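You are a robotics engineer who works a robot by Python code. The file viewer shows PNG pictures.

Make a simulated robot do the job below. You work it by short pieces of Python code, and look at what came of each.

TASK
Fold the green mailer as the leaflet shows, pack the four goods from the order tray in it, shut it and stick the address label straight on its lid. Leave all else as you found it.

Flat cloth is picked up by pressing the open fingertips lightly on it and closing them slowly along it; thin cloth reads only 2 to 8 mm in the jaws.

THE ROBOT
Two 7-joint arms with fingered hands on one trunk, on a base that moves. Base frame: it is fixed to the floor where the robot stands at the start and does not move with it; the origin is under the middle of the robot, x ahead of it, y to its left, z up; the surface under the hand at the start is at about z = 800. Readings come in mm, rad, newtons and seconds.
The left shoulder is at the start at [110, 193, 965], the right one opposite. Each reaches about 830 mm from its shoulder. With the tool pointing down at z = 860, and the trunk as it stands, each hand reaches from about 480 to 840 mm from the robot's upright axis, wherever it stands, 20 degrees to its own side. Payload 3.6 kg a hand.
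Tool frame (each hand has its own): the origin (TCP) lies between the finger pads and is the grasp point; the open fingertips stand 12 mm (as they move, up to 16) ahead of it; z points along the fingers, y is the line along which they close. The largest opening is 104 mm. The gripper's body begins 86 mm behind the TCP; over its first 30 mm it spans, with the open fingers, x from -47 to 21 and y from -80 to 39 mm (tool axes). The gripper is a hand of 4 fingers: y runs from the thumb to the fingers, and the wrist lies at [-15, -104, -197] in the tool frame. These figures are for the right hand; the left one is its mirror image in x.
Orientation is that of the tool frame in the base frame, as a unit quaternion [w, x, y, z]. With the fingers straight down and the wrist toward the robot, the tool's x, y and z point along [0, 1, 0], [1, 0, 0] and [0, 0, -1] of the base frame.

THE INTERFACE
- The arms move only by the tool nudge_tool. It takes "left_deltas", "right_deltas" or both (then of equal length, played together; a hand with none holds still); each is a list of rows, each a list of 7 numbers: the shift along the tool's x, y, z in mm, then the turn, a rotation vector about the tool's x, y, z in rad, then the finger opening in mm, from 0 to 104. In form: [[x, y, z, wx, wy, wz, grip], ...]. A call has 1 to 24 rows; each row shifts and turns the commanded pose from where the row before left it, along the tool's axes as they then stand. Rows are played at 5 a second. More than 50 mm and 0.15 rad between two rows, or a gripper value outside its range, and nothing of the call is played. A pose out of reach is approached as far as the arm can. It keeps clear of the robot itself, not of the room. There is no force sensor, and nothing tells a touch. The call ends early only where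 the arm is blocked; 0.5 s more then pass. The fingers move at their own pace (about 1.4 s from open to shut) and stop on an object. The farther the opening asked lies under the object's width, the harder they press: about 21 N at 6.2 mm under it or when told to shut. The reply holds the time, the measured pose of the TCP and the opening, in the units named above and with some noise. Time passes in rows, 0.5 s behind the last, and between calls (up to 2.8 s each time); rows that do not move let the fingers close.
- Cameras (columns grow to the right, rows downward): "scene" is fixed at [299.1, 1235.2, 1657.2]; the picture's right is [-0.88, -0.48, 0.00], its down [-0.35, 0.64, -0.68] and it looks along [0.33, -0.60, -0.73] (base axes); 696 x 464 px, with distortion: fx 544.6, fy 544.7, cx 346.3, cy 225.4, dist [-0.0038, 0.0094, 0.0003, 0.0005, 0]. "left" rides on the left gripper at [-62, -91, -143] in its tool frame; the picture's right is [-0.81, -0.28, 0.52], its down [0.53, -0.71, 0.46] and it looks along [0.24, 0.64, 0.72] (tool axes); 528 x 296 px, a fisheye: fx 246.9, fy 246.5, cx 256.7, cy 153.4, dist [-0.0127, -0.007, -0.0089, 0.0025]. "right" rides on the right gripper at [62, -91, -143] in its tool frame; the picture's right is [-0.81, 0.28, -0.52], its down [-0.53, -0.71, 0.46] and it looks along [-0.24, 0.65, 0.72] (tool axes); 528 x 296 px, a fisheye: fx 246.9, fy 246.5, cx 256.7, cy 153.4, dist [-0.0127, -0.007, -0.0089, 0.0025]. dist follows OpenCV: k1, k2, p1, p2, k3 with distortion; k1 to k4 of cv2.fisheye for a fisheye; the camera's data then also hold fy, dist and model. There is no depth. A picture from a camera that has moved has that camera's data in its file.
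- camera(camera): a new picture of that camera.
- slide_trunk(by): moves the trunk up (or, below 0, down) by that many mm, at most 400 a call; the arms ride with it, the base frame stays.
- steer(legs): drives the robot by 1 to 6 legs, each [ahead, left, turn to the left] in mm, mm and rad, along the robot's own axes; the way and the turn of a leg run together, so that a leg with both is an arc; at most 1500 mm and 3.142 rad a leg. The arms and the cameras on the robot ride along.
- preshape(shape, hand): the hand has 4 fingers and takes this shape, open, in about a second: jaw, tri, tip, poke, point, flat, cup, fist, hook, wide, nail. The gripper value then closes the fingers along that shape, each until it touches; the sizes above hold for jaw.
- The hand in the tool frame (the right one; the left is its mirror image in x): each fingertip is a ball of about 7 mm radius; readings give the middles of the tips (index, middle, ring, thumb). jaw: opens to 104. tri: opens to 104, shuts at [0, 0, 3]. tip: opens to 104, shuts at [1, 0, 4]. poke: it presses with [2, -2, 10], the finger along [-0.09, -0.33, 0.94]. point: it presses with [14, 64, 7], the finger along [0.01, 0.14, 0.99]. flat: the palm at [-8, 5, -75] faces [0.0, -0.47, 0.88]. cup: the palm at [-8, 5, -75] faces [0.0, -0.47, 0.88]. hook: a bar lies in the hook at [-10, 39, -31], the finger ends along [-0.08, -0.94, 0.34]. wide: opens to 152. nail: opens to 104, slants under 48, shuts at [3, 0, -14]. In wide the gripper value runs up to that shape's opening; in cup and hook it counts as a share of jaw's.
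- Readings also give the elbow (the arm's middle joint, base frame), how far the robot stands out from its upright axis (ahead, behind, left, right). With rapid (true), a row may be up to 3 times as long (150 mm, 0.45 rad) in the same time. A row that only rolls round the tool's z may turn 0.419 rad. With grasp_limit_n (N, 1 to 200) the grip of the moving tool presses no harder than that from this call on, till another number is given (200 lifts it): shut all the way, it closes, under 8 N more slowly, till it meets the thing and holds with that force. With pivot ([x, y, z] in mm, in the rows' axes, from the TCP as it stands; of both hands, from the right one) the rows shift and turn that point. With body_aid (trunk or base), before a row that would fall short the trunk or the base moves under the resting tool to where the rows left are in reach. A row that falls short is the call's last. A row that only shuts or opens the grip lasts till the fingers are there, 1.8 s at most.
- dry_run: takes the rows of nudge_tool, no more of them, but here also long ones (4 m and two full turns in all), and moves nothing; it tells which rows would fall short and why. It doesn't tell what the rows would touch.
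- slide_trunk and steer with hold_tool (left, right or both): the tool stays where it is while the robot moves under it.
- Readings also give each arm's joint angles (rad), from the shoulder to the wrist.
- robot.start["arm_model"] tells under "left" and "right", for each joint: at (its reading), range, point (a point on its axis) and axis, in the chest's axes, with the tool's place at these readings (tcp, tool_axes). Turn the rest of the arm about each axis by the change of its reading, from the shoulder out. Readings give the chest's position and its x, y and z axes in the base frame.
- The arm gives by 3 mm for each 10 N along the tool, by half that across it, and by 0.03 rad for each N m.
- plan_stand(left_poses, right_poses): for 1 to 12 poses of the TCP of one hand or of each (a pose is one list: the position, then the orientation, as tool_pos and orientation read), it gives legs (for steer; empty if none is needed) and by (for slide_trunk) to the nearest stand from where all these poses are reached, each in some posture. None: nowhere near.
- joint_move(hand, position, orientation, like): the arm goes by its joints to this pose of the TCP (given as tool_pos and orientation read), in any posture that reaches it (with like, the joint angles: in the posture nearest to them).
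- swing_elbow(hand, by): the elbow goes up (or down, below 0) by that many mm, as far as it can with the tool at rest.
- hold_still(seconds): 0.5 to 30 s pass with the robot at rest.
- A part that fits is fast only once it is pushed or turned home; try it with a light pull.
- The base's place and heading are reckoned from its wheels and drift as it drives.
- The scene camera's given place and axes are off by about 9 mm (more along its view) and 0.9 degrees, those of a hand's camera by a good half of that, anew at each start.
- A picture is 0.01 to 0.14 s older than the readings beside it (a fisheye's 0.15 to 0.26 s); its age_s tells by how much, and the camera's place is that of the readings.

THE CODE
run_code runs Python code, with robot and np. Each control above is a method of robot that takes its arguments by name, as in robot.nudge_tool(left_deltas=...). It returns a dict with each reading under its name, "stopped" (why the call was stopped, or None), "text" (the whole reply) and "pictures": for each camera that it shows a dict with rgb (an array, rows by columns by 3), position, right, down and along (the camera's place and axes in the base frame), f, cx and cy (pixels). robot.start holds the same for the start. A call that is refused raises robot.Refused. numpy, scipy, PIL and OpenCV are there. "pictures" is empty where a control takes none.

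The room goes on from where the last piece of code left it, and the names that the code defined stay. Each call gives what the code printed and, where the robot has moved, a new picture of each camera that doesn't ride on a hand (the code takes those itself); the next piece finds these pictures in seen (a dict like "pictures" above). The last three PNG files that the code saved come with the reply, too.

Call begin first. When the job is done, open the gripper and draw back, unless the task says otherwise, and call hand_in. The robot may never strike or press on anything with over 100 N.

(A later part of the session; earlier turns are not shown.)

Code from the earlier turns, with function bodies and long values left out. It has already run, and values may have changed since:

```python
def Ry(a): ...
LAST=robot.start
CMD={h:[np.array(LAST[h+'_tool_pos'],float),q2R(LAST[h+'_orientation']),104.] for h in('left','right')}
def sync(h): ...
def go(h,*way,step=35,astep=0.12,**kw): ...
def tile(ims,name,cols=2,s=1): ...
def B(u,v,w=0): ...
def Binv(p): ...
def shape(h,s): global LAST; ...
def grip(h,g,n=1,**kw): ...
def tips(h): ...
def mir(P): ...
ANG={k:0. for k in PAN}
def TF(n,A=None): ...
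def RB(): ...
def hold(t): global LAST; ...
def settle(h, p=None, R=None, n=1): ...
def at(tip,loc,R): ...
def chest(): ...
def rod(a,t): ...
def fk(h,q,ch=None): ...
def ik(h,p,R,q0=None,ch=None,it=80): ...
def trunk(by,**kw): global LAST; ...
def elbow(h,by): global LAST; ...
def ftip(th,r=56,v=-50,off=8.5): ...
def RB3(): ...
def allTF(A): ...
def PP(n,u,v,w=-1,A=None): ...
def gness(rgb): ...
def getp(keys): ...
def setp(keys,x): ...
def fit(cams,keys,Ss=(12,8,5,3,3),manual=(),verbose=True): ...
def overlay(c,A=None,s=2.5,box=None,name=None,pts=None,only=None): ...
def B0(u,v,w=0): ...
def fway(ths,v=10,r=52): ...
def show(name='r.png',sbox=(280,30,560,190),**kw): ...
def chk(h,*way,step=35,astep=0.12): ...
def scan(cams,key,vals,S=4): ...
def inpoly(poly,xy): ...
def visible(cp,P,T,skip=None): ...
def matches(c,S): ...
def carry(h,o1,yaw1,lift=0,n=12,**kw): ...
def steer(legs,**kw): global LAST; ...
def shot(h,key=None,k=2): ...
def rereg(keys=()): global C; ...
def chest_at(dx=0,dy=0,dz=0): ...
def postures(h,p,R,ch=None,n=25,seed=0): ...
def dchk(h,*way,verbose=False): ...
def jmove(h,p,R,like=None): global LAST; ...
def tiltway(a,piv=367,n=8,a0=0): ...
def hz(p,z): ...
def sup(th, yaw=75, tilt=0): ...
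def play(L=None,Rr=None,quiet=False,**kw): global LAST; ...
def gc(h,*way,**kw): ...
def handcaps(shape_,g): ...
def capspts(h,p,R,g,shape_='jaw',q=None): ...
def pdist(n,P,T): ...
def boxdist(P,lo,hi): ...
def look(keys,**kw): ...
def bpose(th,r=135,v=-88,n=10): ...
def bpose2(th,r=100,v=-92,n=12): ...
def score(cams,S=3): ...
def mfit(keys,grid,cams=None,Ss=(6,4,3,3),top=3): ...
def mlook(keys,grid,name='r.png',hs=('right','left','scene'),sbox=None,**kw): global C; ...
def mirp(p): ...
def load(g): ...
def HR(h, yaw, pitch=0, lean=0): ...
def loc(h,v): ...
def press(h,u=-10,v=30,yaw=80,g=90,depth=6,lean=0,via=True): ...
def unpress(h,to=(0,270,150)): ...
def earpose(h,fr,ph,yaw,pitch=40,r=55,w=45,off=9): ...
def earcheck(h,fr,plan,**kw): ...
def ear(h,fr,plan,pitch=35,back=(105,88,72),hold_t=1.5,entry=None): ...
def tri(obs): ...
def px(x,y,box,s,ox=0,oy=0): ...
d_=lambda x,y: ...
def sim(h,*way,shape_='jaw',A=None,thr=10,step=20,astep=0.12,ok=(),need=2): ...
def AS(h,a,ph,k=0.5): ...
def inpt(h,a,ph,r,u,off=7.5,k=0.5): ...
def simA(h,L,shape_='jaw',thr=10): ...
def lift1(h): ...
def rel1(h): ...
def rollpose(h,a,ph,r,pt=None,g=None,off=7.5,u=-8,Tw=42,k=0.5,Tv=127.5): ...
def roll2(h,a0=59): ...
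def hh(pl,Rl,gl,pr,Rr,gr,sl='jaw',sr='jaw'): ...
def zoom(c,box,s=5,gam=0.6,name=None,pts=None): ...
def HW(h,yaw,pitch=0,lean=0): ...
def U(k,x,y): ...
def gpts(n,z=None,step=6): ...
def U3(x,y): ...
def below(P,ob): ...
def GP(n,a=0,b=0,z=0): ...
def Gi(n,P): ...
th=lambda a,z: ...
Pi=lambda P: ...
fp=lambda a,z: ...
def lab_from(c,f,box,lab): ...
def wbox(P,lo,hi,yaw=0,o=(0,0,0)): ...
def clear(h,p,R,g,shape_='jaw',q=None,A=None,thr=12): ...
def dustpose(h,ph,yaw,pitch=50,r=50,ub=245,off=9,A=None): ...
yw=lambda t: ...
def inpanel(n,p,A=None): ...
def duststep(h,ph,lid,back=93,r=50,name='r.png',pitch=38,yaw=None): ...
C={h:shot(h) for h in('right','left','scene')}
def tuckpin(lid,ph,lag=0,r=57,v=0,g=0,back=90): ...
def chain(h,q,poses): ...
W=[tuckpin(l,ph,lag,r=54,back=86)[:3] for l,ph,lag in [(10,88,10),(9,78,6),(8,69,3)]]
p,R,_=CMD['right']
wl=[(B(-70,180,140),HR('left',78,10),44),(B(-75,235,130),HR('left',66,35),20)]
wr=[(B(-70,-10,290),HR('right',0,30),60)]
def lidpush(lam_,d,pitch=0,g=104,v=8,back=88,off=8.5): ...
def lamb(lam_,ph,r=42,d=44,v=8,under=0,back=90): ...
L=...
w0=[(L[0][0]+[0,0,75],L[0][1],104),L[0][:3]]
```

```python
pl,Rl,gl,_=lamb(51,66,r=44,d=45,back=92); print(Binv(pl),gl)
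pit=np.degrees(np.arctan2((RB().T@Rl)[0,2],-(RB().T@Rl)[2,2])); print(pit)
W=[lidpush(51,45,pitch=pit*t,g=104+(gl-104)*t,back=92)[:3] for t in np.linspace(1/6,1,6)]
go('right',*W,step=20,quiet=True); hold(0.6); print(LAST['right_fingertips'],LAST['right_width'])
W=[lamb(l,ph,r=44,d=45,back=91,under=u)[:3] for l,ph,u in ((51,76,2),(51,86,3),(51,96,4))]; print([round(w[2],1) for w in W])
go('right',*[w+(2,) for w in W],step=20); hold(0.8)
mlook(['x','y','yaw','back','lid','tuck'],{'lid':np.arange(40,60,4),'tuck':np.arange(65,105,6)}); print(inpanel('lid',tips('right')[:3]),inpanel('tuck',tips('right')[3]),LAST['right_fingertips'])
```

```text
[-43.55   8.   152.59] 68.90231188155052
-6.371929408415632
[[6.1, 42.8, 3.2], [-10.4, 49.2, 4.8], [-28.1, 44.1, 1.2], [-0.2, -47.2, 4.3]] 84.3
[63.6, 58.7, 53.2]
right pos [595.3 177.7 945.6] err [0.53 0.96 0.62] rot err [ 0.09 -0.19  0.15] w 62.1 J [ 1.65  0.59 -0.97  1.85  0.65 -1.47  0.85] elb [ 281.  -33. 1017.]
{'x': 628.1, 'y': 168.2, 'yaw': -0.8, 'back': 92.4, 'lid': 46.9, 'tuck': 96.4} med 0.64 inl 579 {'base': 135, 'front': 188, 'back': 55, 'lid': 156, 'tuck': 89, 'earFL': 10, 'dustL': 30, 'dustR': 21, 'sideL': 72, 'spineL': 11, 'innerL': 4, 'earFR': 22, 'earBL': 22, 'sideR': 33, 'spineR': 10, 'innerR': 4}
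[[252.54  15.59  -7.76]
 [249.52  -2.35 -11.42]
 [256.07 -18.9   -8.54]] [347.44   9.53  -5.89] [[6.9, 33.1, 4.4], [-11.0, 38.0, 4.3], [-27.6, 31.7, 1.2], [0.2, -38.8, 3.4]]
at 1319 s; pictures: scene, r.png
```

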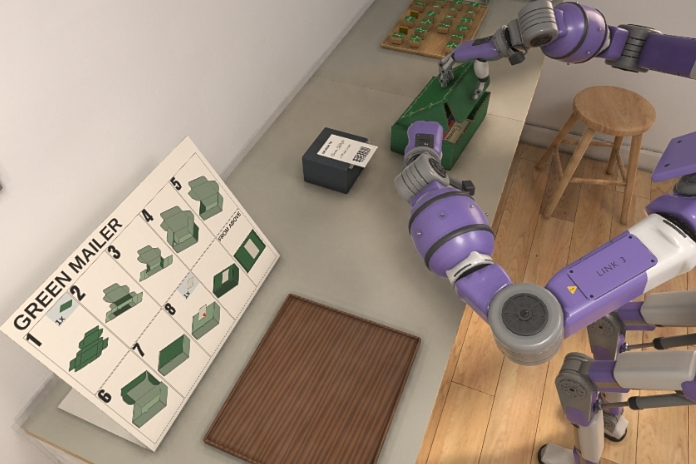

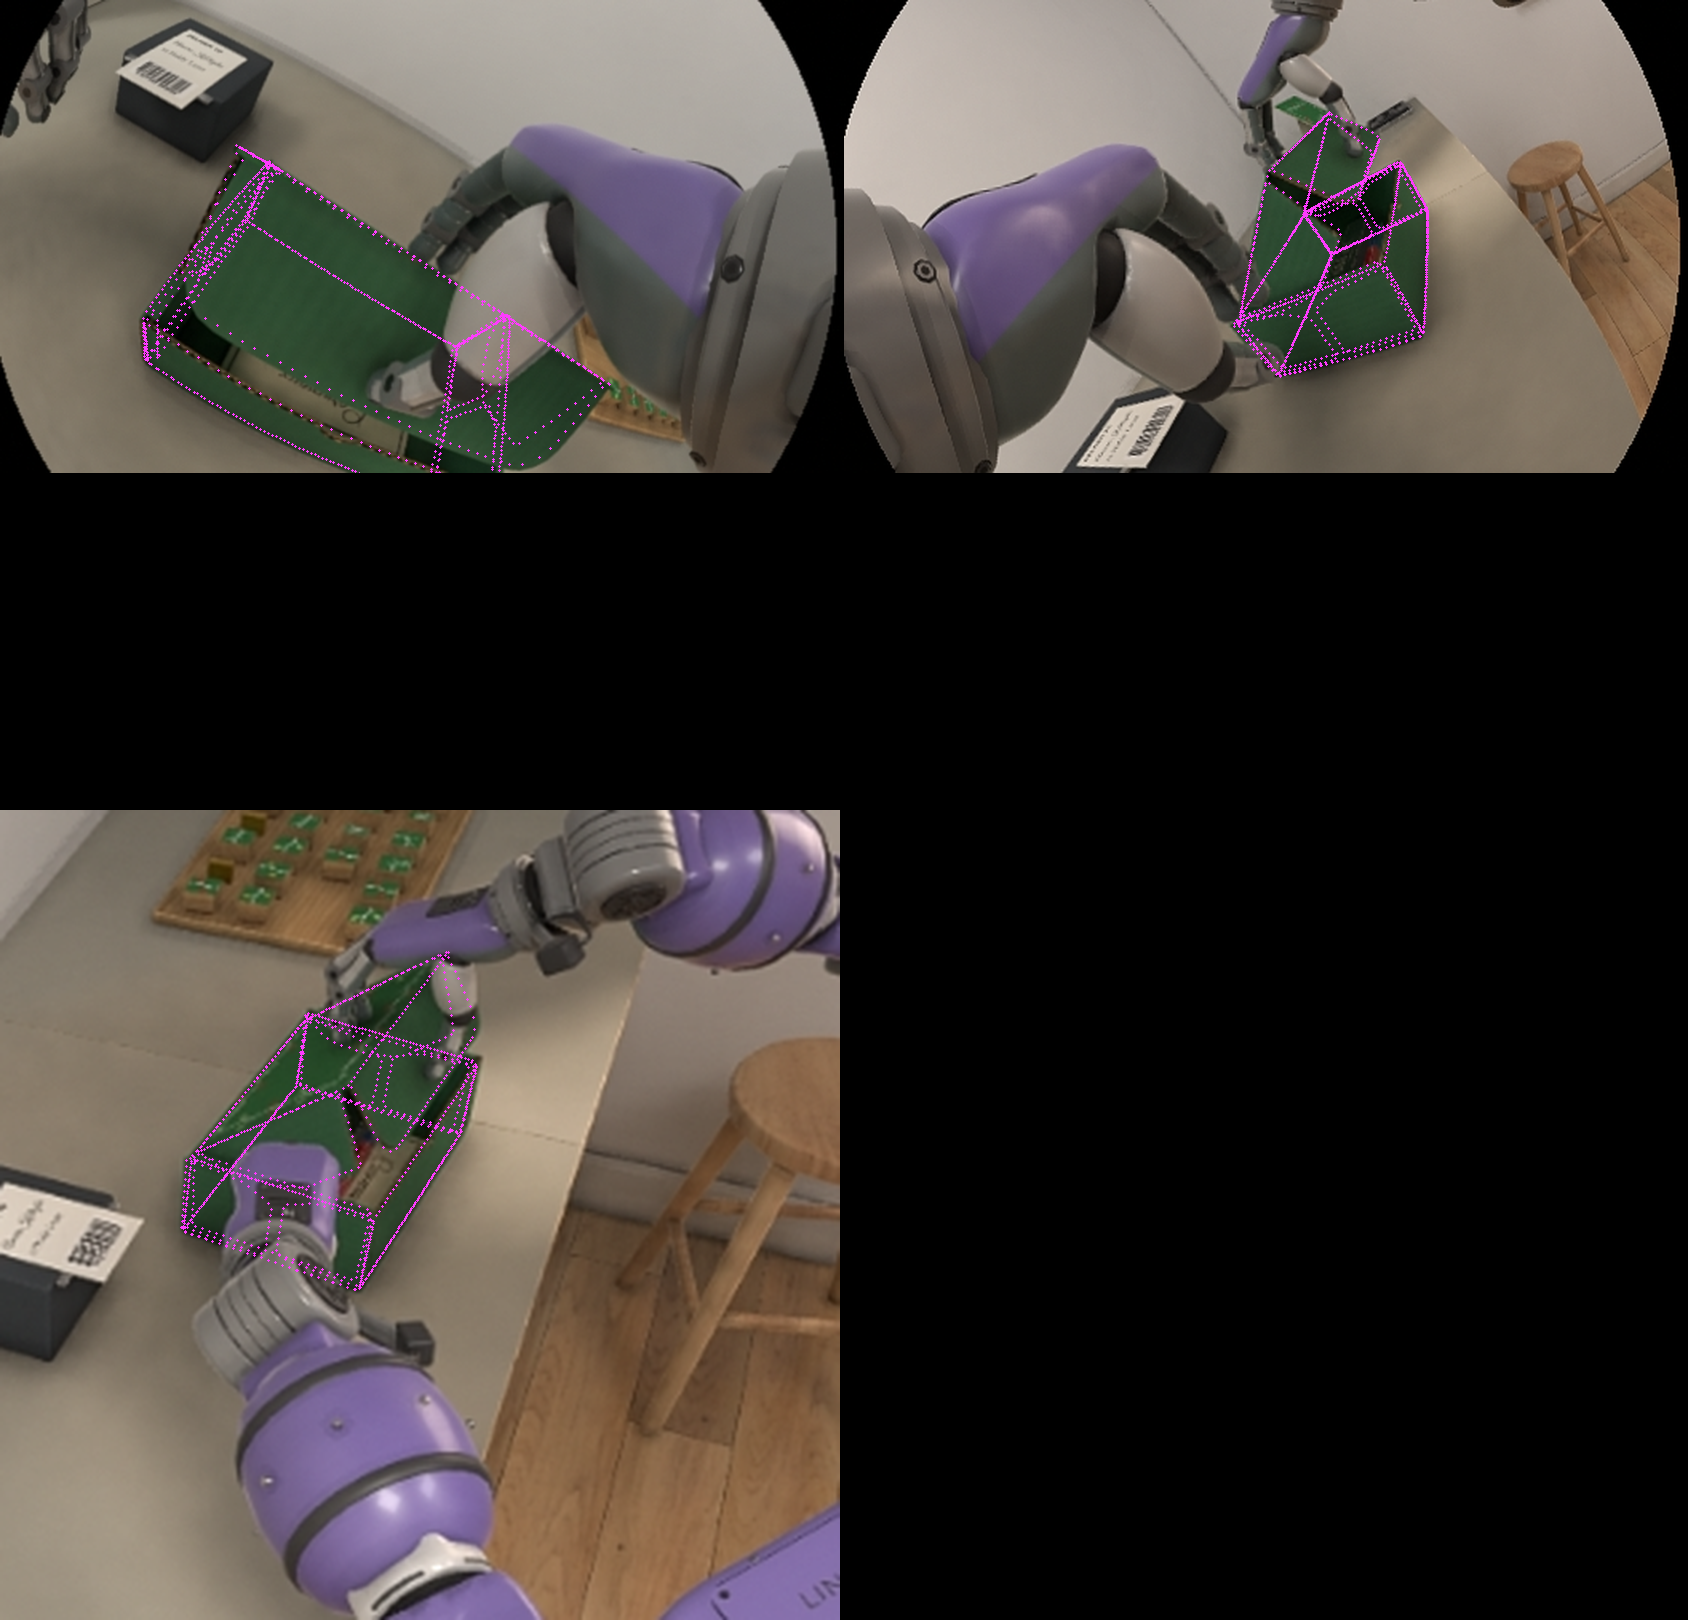

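```python
def rot_hinge(pose,deg,hinge=None):
    hp=PP('back',150,0,-1) if hinge is None else hinge; Q=RB()@Ry(-deg)@RB().T
    return (hp+Q@(pose[0]-hp),Q@pose[1])+tuple(pose[2:3])
p,R,g=CMD['right']
# keep the fingertips, turn the hand 4.5 deg and close 5 mm
ft=p+R@np.array([0,7+g/2,4]); R2=RB()@Ry(-4.5)@RB().T@R; g2=g-5.5; P1=(at(ft,(0,7+g2/2,4),R2),R2,g2)
go('right',P1+(2,),quiet=True); hold(0.6)
go('right',*[rot_hinge(P1,a) for a in (3,6,9)],step=5); hold(0.8)
mlook(['x','y','yaw','back','lid','tuck','front'],{'lid':np.arange(50,64,3),'tuck':np.arange(92,115,4)}); print(inpanel('lid',tips('right')[:3]),inpanel('tuck',tips('right')[3]),LAST['right_fingertips'])
print('tuck tip',Binv(PP('tuck',367.5,0,-2.3)),'wall top',Binv(PP('front',-149.5,0,0.3)))
tile([zoom(C['left'],(200,50,400,250),4.5,0.6),zoom(C['right'],(60,96,360,296),4,0.6)],'z.png',1)
```

```text
right pos [590.4 178.4 925.9] err [2.23 1.6  0.16] rot err [ 0.21 -0.11 -0.48] w 50.6 J [ 1.5   0.68 -1.01  2.02  0.34 -1.31  1.01] elb [249. -51. 990.]
{'x': 629.6, 'y': 167.3, 'yaw': -0.9, 'back': 91.3, 'lid': 58.0, 'tuck': 106.7, 'front': 87.2} med 0.57 inl 517 {'base': 123, 'front': 178, 'lid': 117, 'tuck': 71, 'earFL': 10, 'dustL': 27, 'sideL': 70, 'spineL': 11, 'spineR': 5, 'innerL': 3, 'back': 50, 'earFR': 19, 'earBL': 18, 'sideR': 22, 'dustR': 13}
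[[253.62  16.08  -7.99]
 [252.74   0.02 -10.97]
 [257.44 -18.02 -10.6 ]] [344.17  11.2   -7.14] [[6.1, 29.6, 4.1], [-9.9, 32.8, 3.0], [-28.0, 30.0, -0.5], [0.0, -34.9, 2.8]]
tuck tip [-71.59  -0.    84.01] wall top [-79.23  -0.    71.48]
at 1323 s; pictures: scene, r.png, z.png
```

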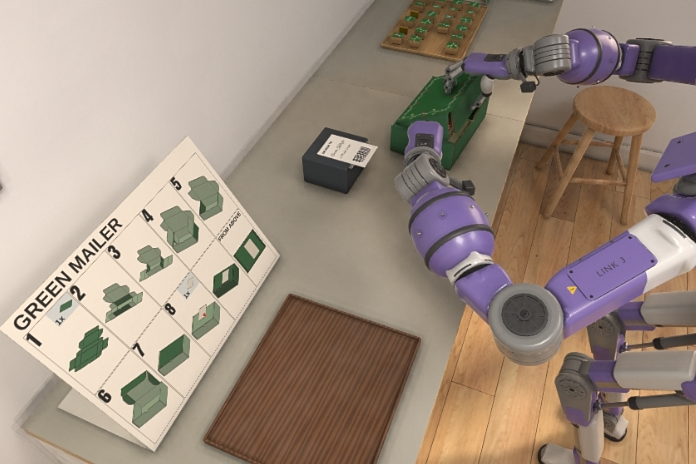

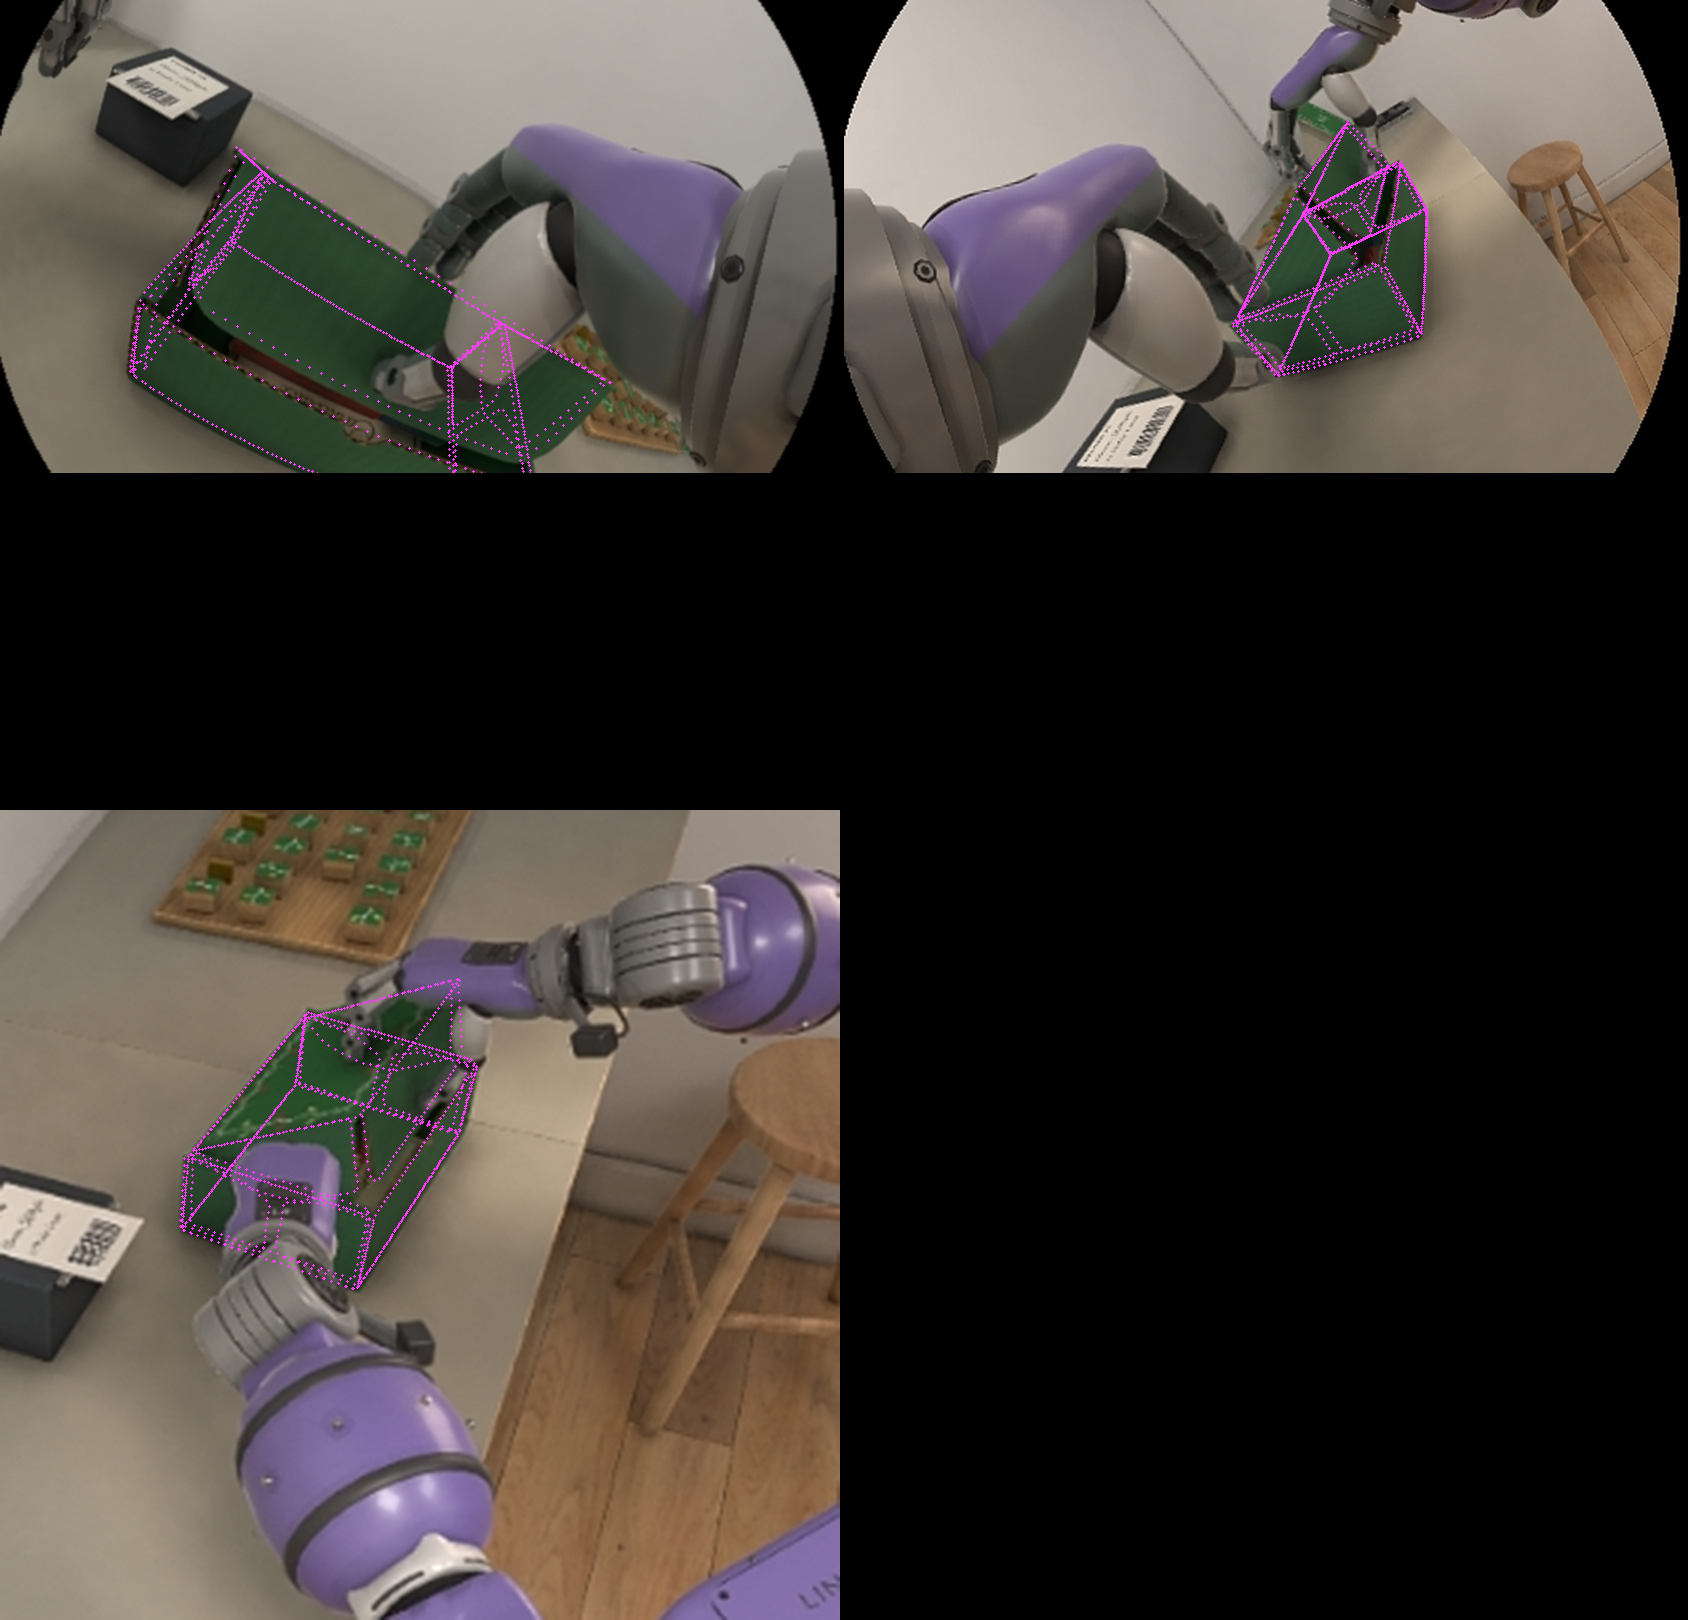

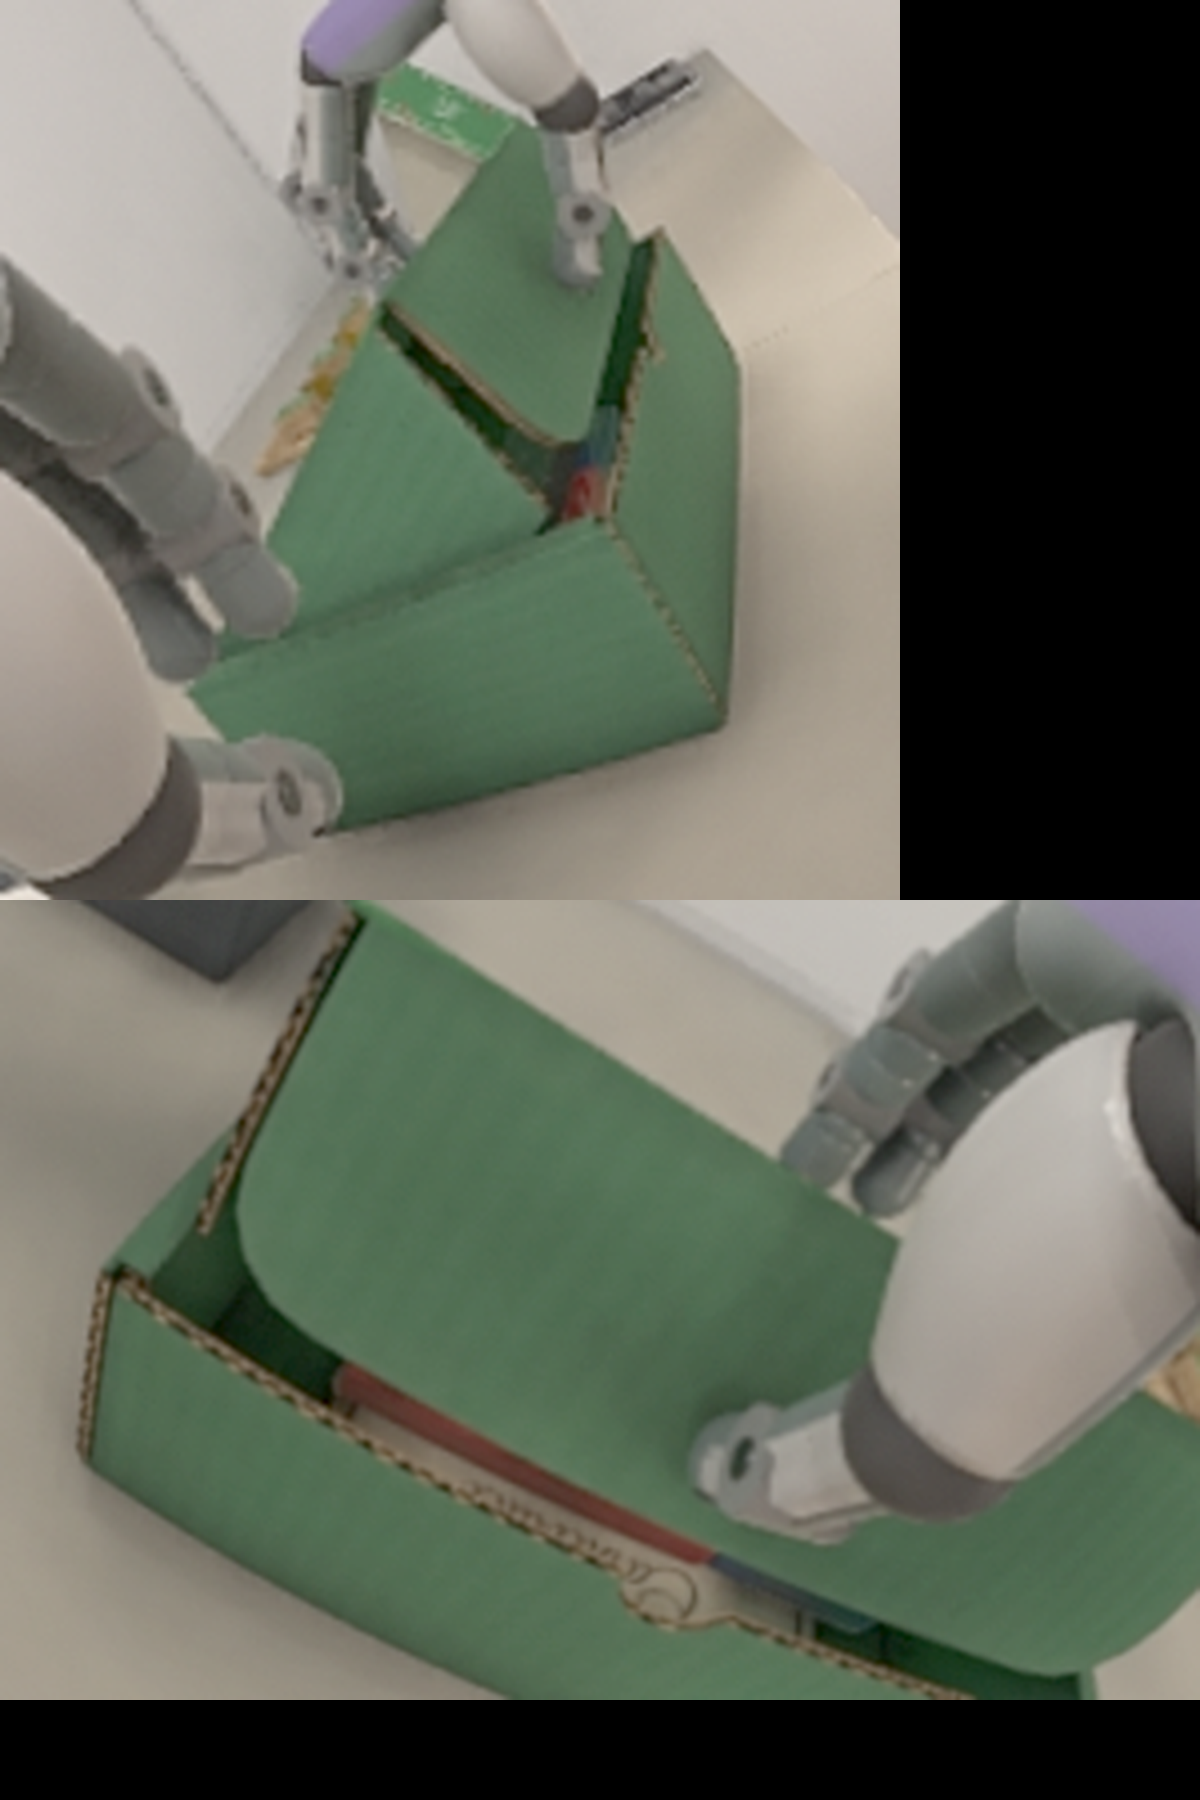

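```python
print(Binv(tips('right')))
go('right',*[rot_hinge(P1,a) for a in (11.5,14,16.5,19)],step=5); hold(0.8)
mlook(['x','y','yaw','back','lid','tuck','front'],{'lid':np.arange(62,74,3),'tuck':np.arange(98,115,4)}); print(Binv(tips('right')),LAST['right_fingertips'])
print('tuck tip',Binv(PP('tuck',367.5,0,-2.3)),'wall top',Binv(PP('front',-149.5,0,0.3)))
tile([zoom(C['left'],(200,50,400,250),4.5,0.6),zoom(C['right'],(60,96,360,296),4,0.6)],'z.png',1)
```

```text
[[-10.28  16.08 130.83]
 [ -8.01   0.02 132.95]
 [-12.24 -18.02 135.02]
 [-70.66  11.2  107.83]]
right pos [581.6 177.8 904.9] err [0.47 0.87 0.66] rot err [ 0.12 -0.19 -0.1 ] w 49.0 J [ 1.34  0.73 -1.03  2.09  0.02 -1.18  1.13] elb [214. -56. 959.]
{'x': 630.3, 'y': 167.8, 'yaw': -0.8, 'back': 91.5, 'lid': 68.2, 'tuck': 107.0, 'front': 88.4} med 0.52 inl 565 {'base': 113, 'front': 180, 'lid': 124, 'tuck': 48, 'earFL': 6, 'earFR': 13, 'dustL': 10, 'sideL': 67, 'sideR': 22, 'spineL': 14, 'spineR': 11, 'innerR': 2, 'back': 77, 'earBL': 19, 'dustR': 28, 'innerL': 1}
[[-21.38  14.73 114.51]
 [-20.22  -1.89 115.79]
 [-23.87 -19.38 118.32]
 [-74.62  10.9   82.4 ]] [[6.1, 29.6, 4.1], [-10.5, 31.5, 3.6], [-28.0, 30.0, -0.5], [1.4, -32.5, 3.0]]
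tuck tip [-71.31   0.    57.4 ] wall top [-77.7    0.    71.51]
at 1326 s; pictures: scene, r.png, z.png
```

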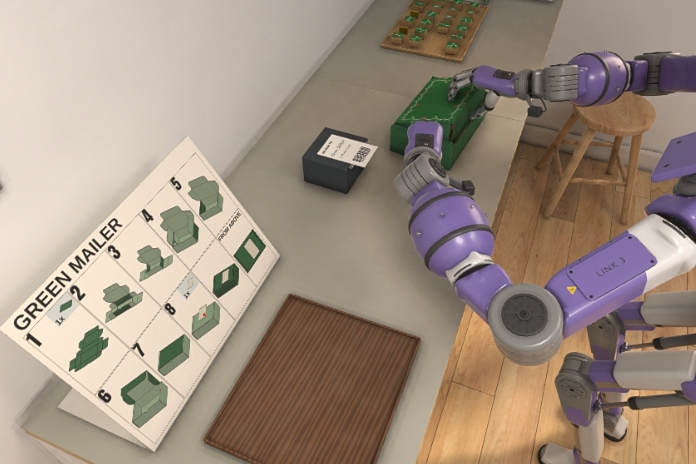

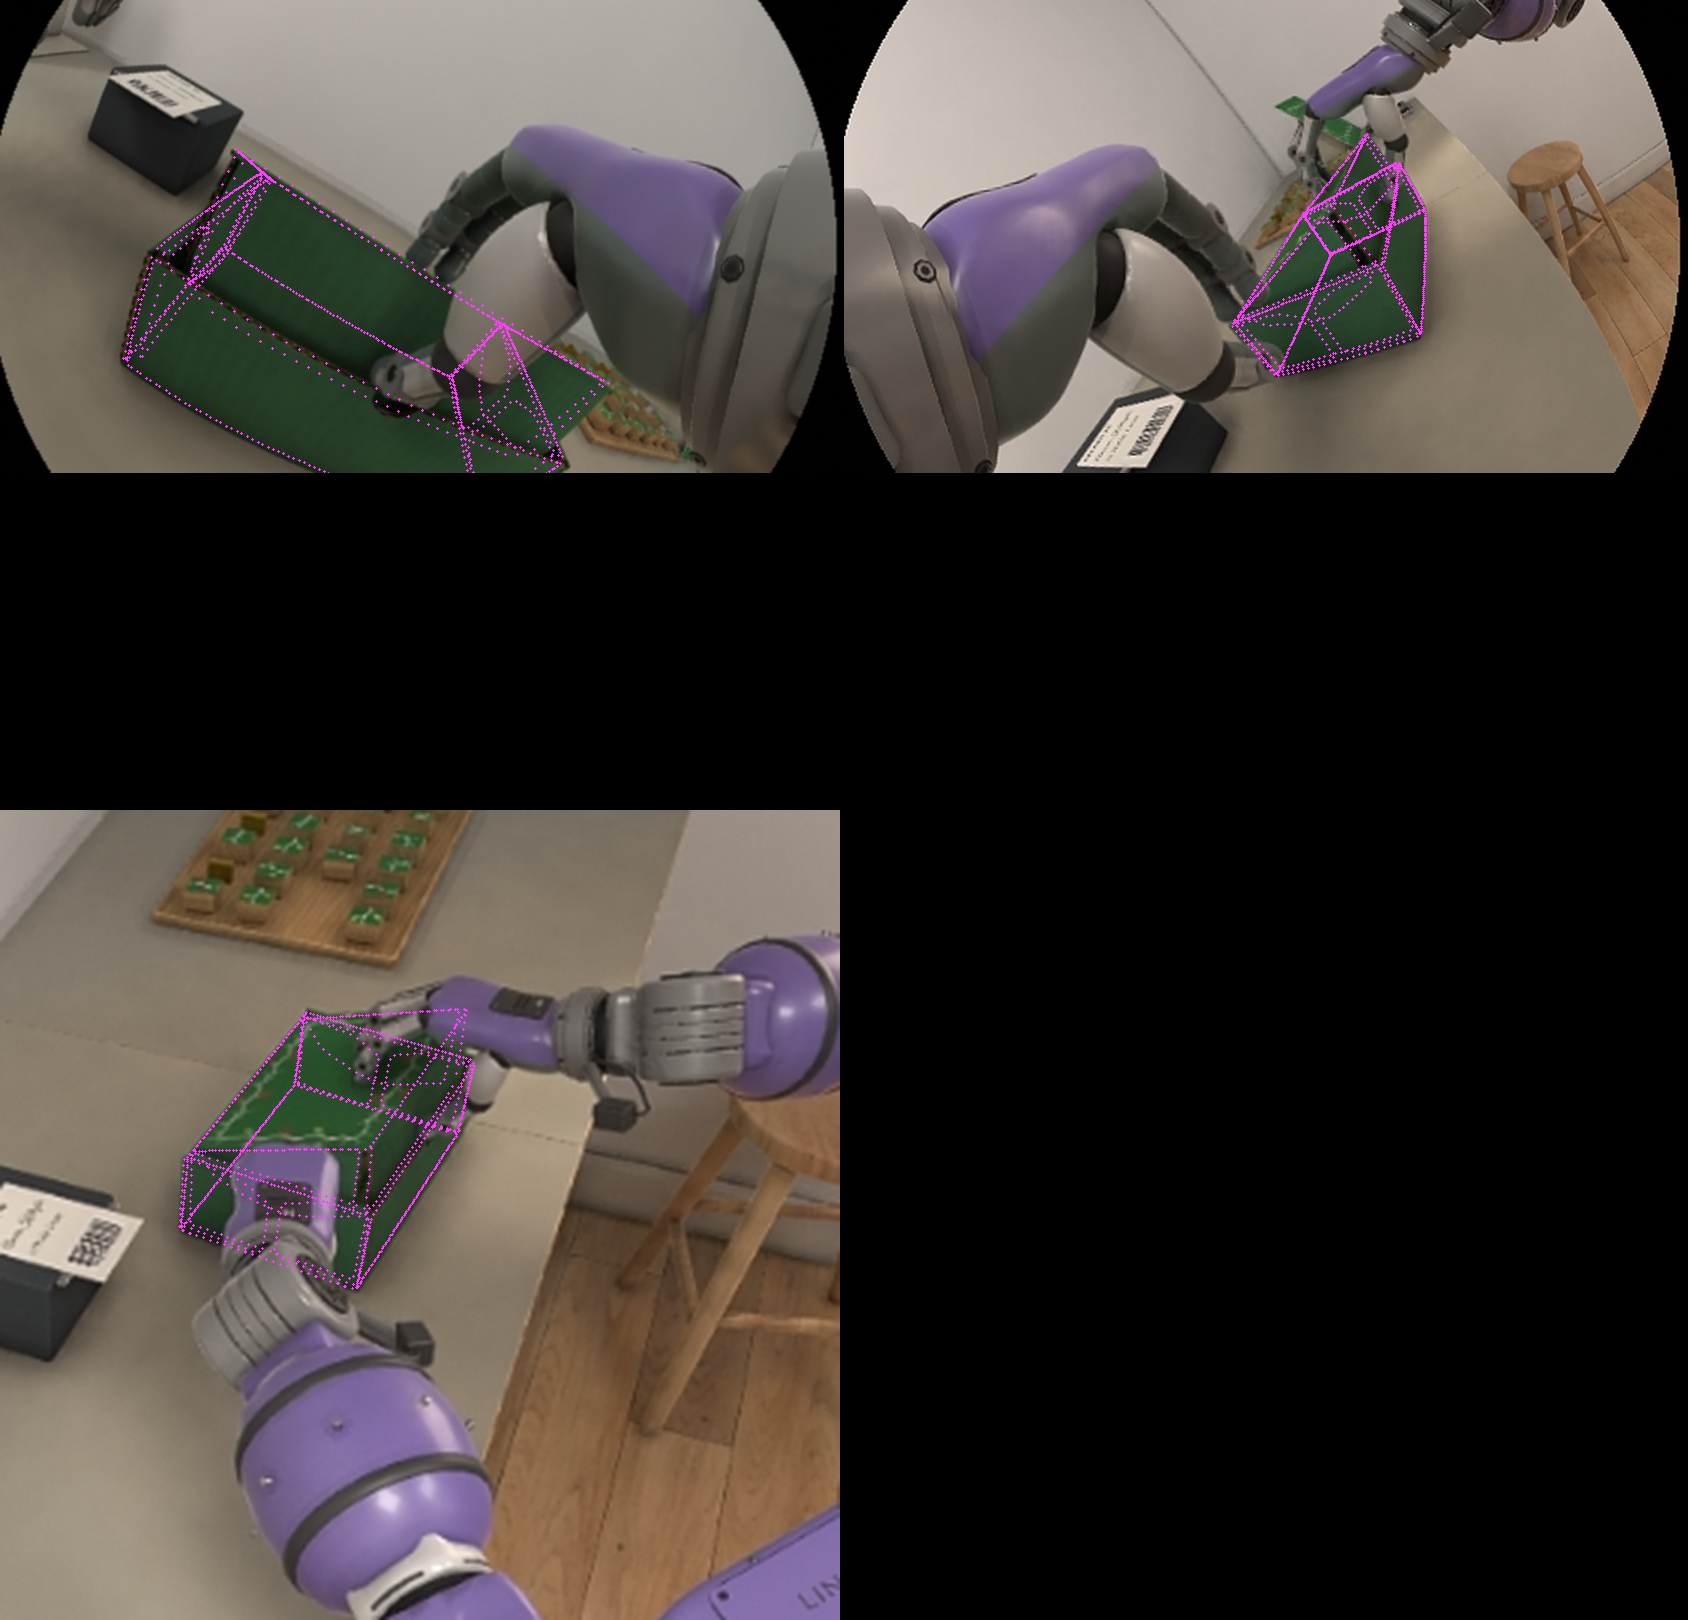

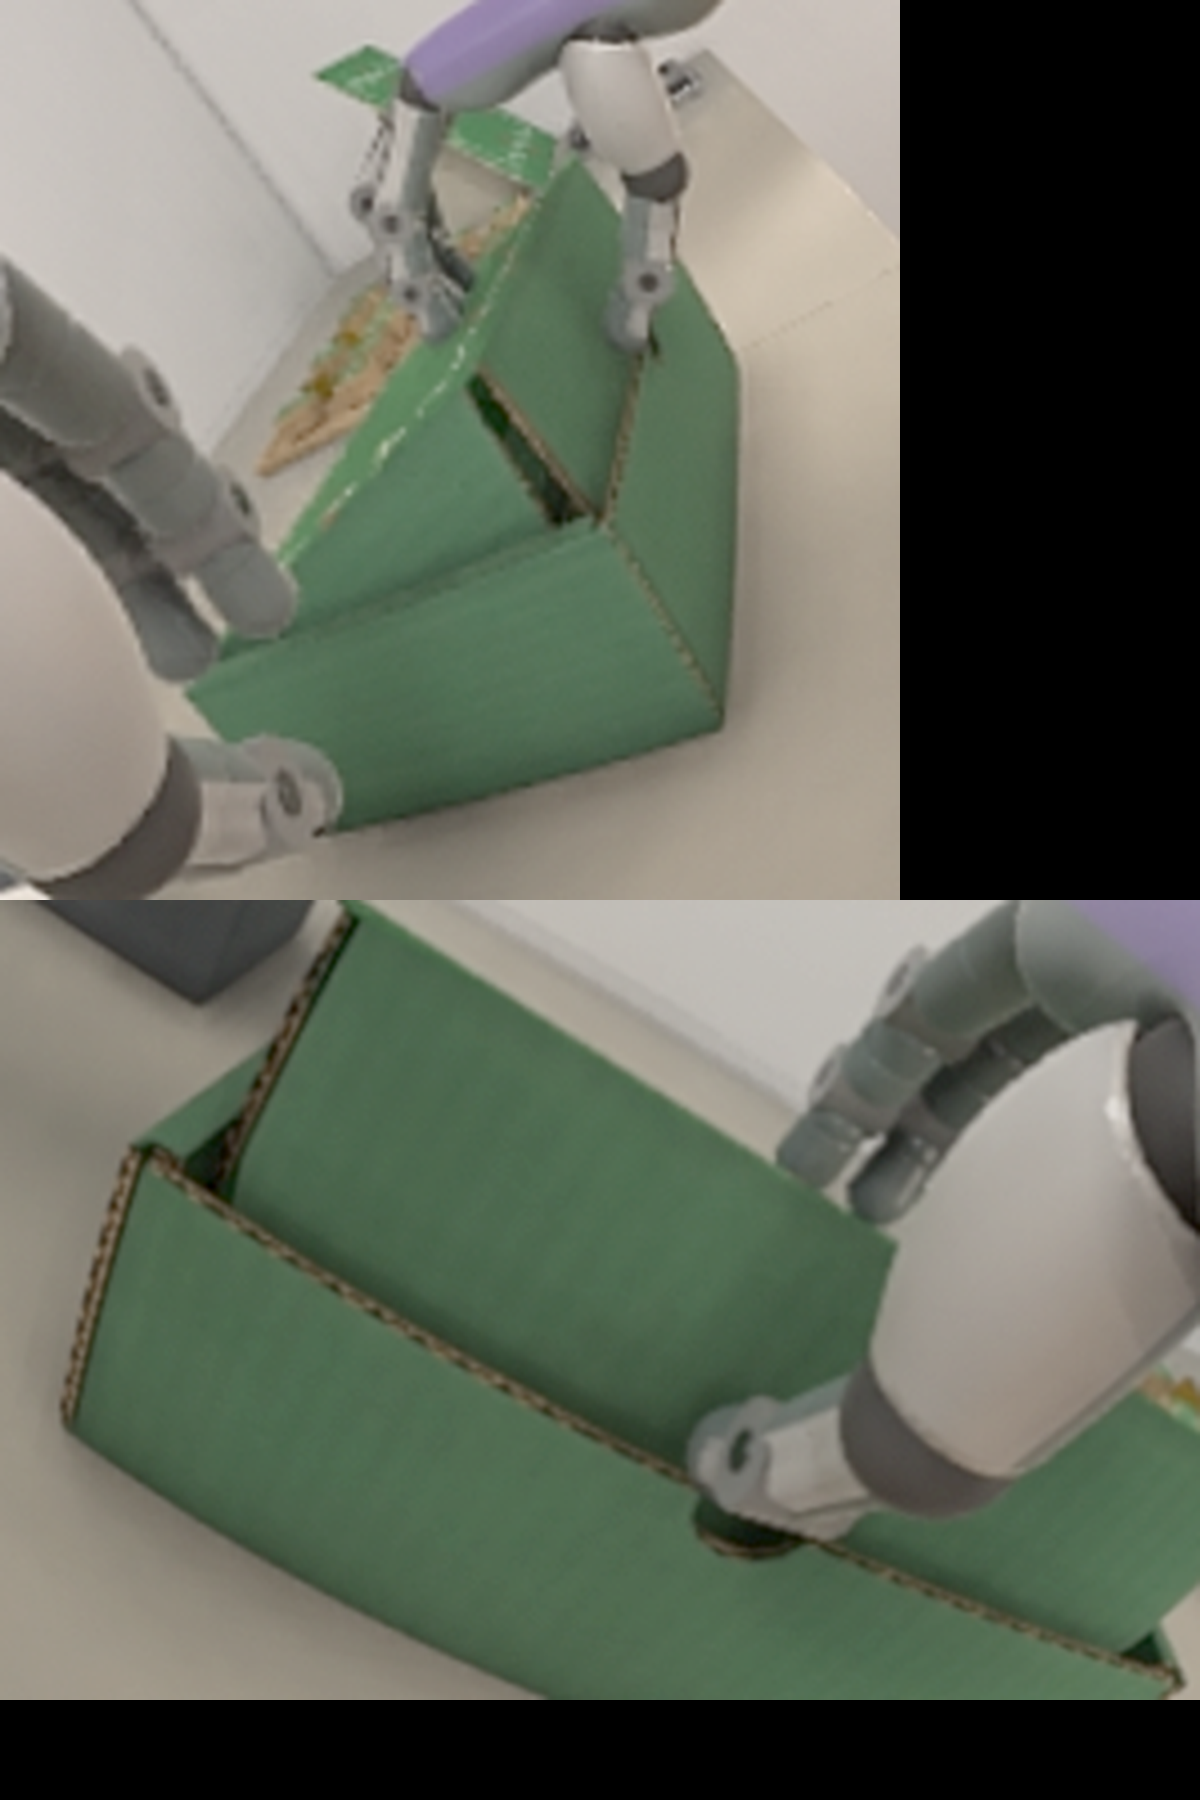

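```python
p,R,g=CMD['right']; ft=p+R@np.array([0,7+g/2,4]); print(Binv(ft),g)
pit=np.degrees(np.arctan2((RB().T@R)[0,2],-(RB().T@R)[2,2])); print(pit)
W=[]
for t in np.linspace(0.2,1,5):
    g2=g+(76-g)*t; R2=RB()@Ry((pit-17)*t)@RB().T@R
    W.append((at(ft+[0,0,-4*t],(0,7+g2/2,4),R2),R2,g2,2))
go('right',*W,step=20); hold(0.8)
mlook(['x','y','yaw','back','lid','tuck','front'],{'lid':np.arange(62,78,3),'tuck':np.arange(90,110,4),'front':[80,84,88]}); print(Binv(tips('right')),LAST['right_fingertips'])
tile([zoom(C['left'],(200,50,400,250),4.5,0.6),zoom(C['right'],(60,96,360,296),4,0.6)],'z.png',1)
```

```text
[-20.97   8.13 114.84] 47.68991117943331
31.90967488677637
right pos [567.5 177.4 903.7] err [ 2.27  0.09 -0.11] rot err [ 0.33 -0.25 -0.14] w 77.8 J [ 1.48  0.7  -1.02  2.06  0.38 -1.35  1.02] elb [241. -57. 990.]
{'x': 629.8, 'y': 167.4, 'yaw': -0.9, 'back': 91.6, 'lid': 70.7, 'tuck': 104.3, 'front': 87.1} med 0.67 inl 521 {'base': 126, 'front': 208, 'back': 93, 'lid': 144, 'tuck': 22, 'earFL': 7, 'earFR': 28, 'dustL': 7, 'dustR': 36, 'sideL': 74, 'sideR': 34, 'spineL': 18, 'spineR': 14, 'innerL': 2, 'innerR': 4, 'earBL': 18}
[[ -17.81   13.83  111.27]
 [ -17.44   -3.08  111.04]
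 [ -18.    -19.68  113.45]
 [-104.88    9.59   84.94]] [[5.6, 45.3, 3.3], [-11.3, 45.8, 3.6], [-27.9, 46.2, 1.1], [0.2, -45.6, 2.5]]
at 1329 s; pictures: scene, r.png, z.png
```

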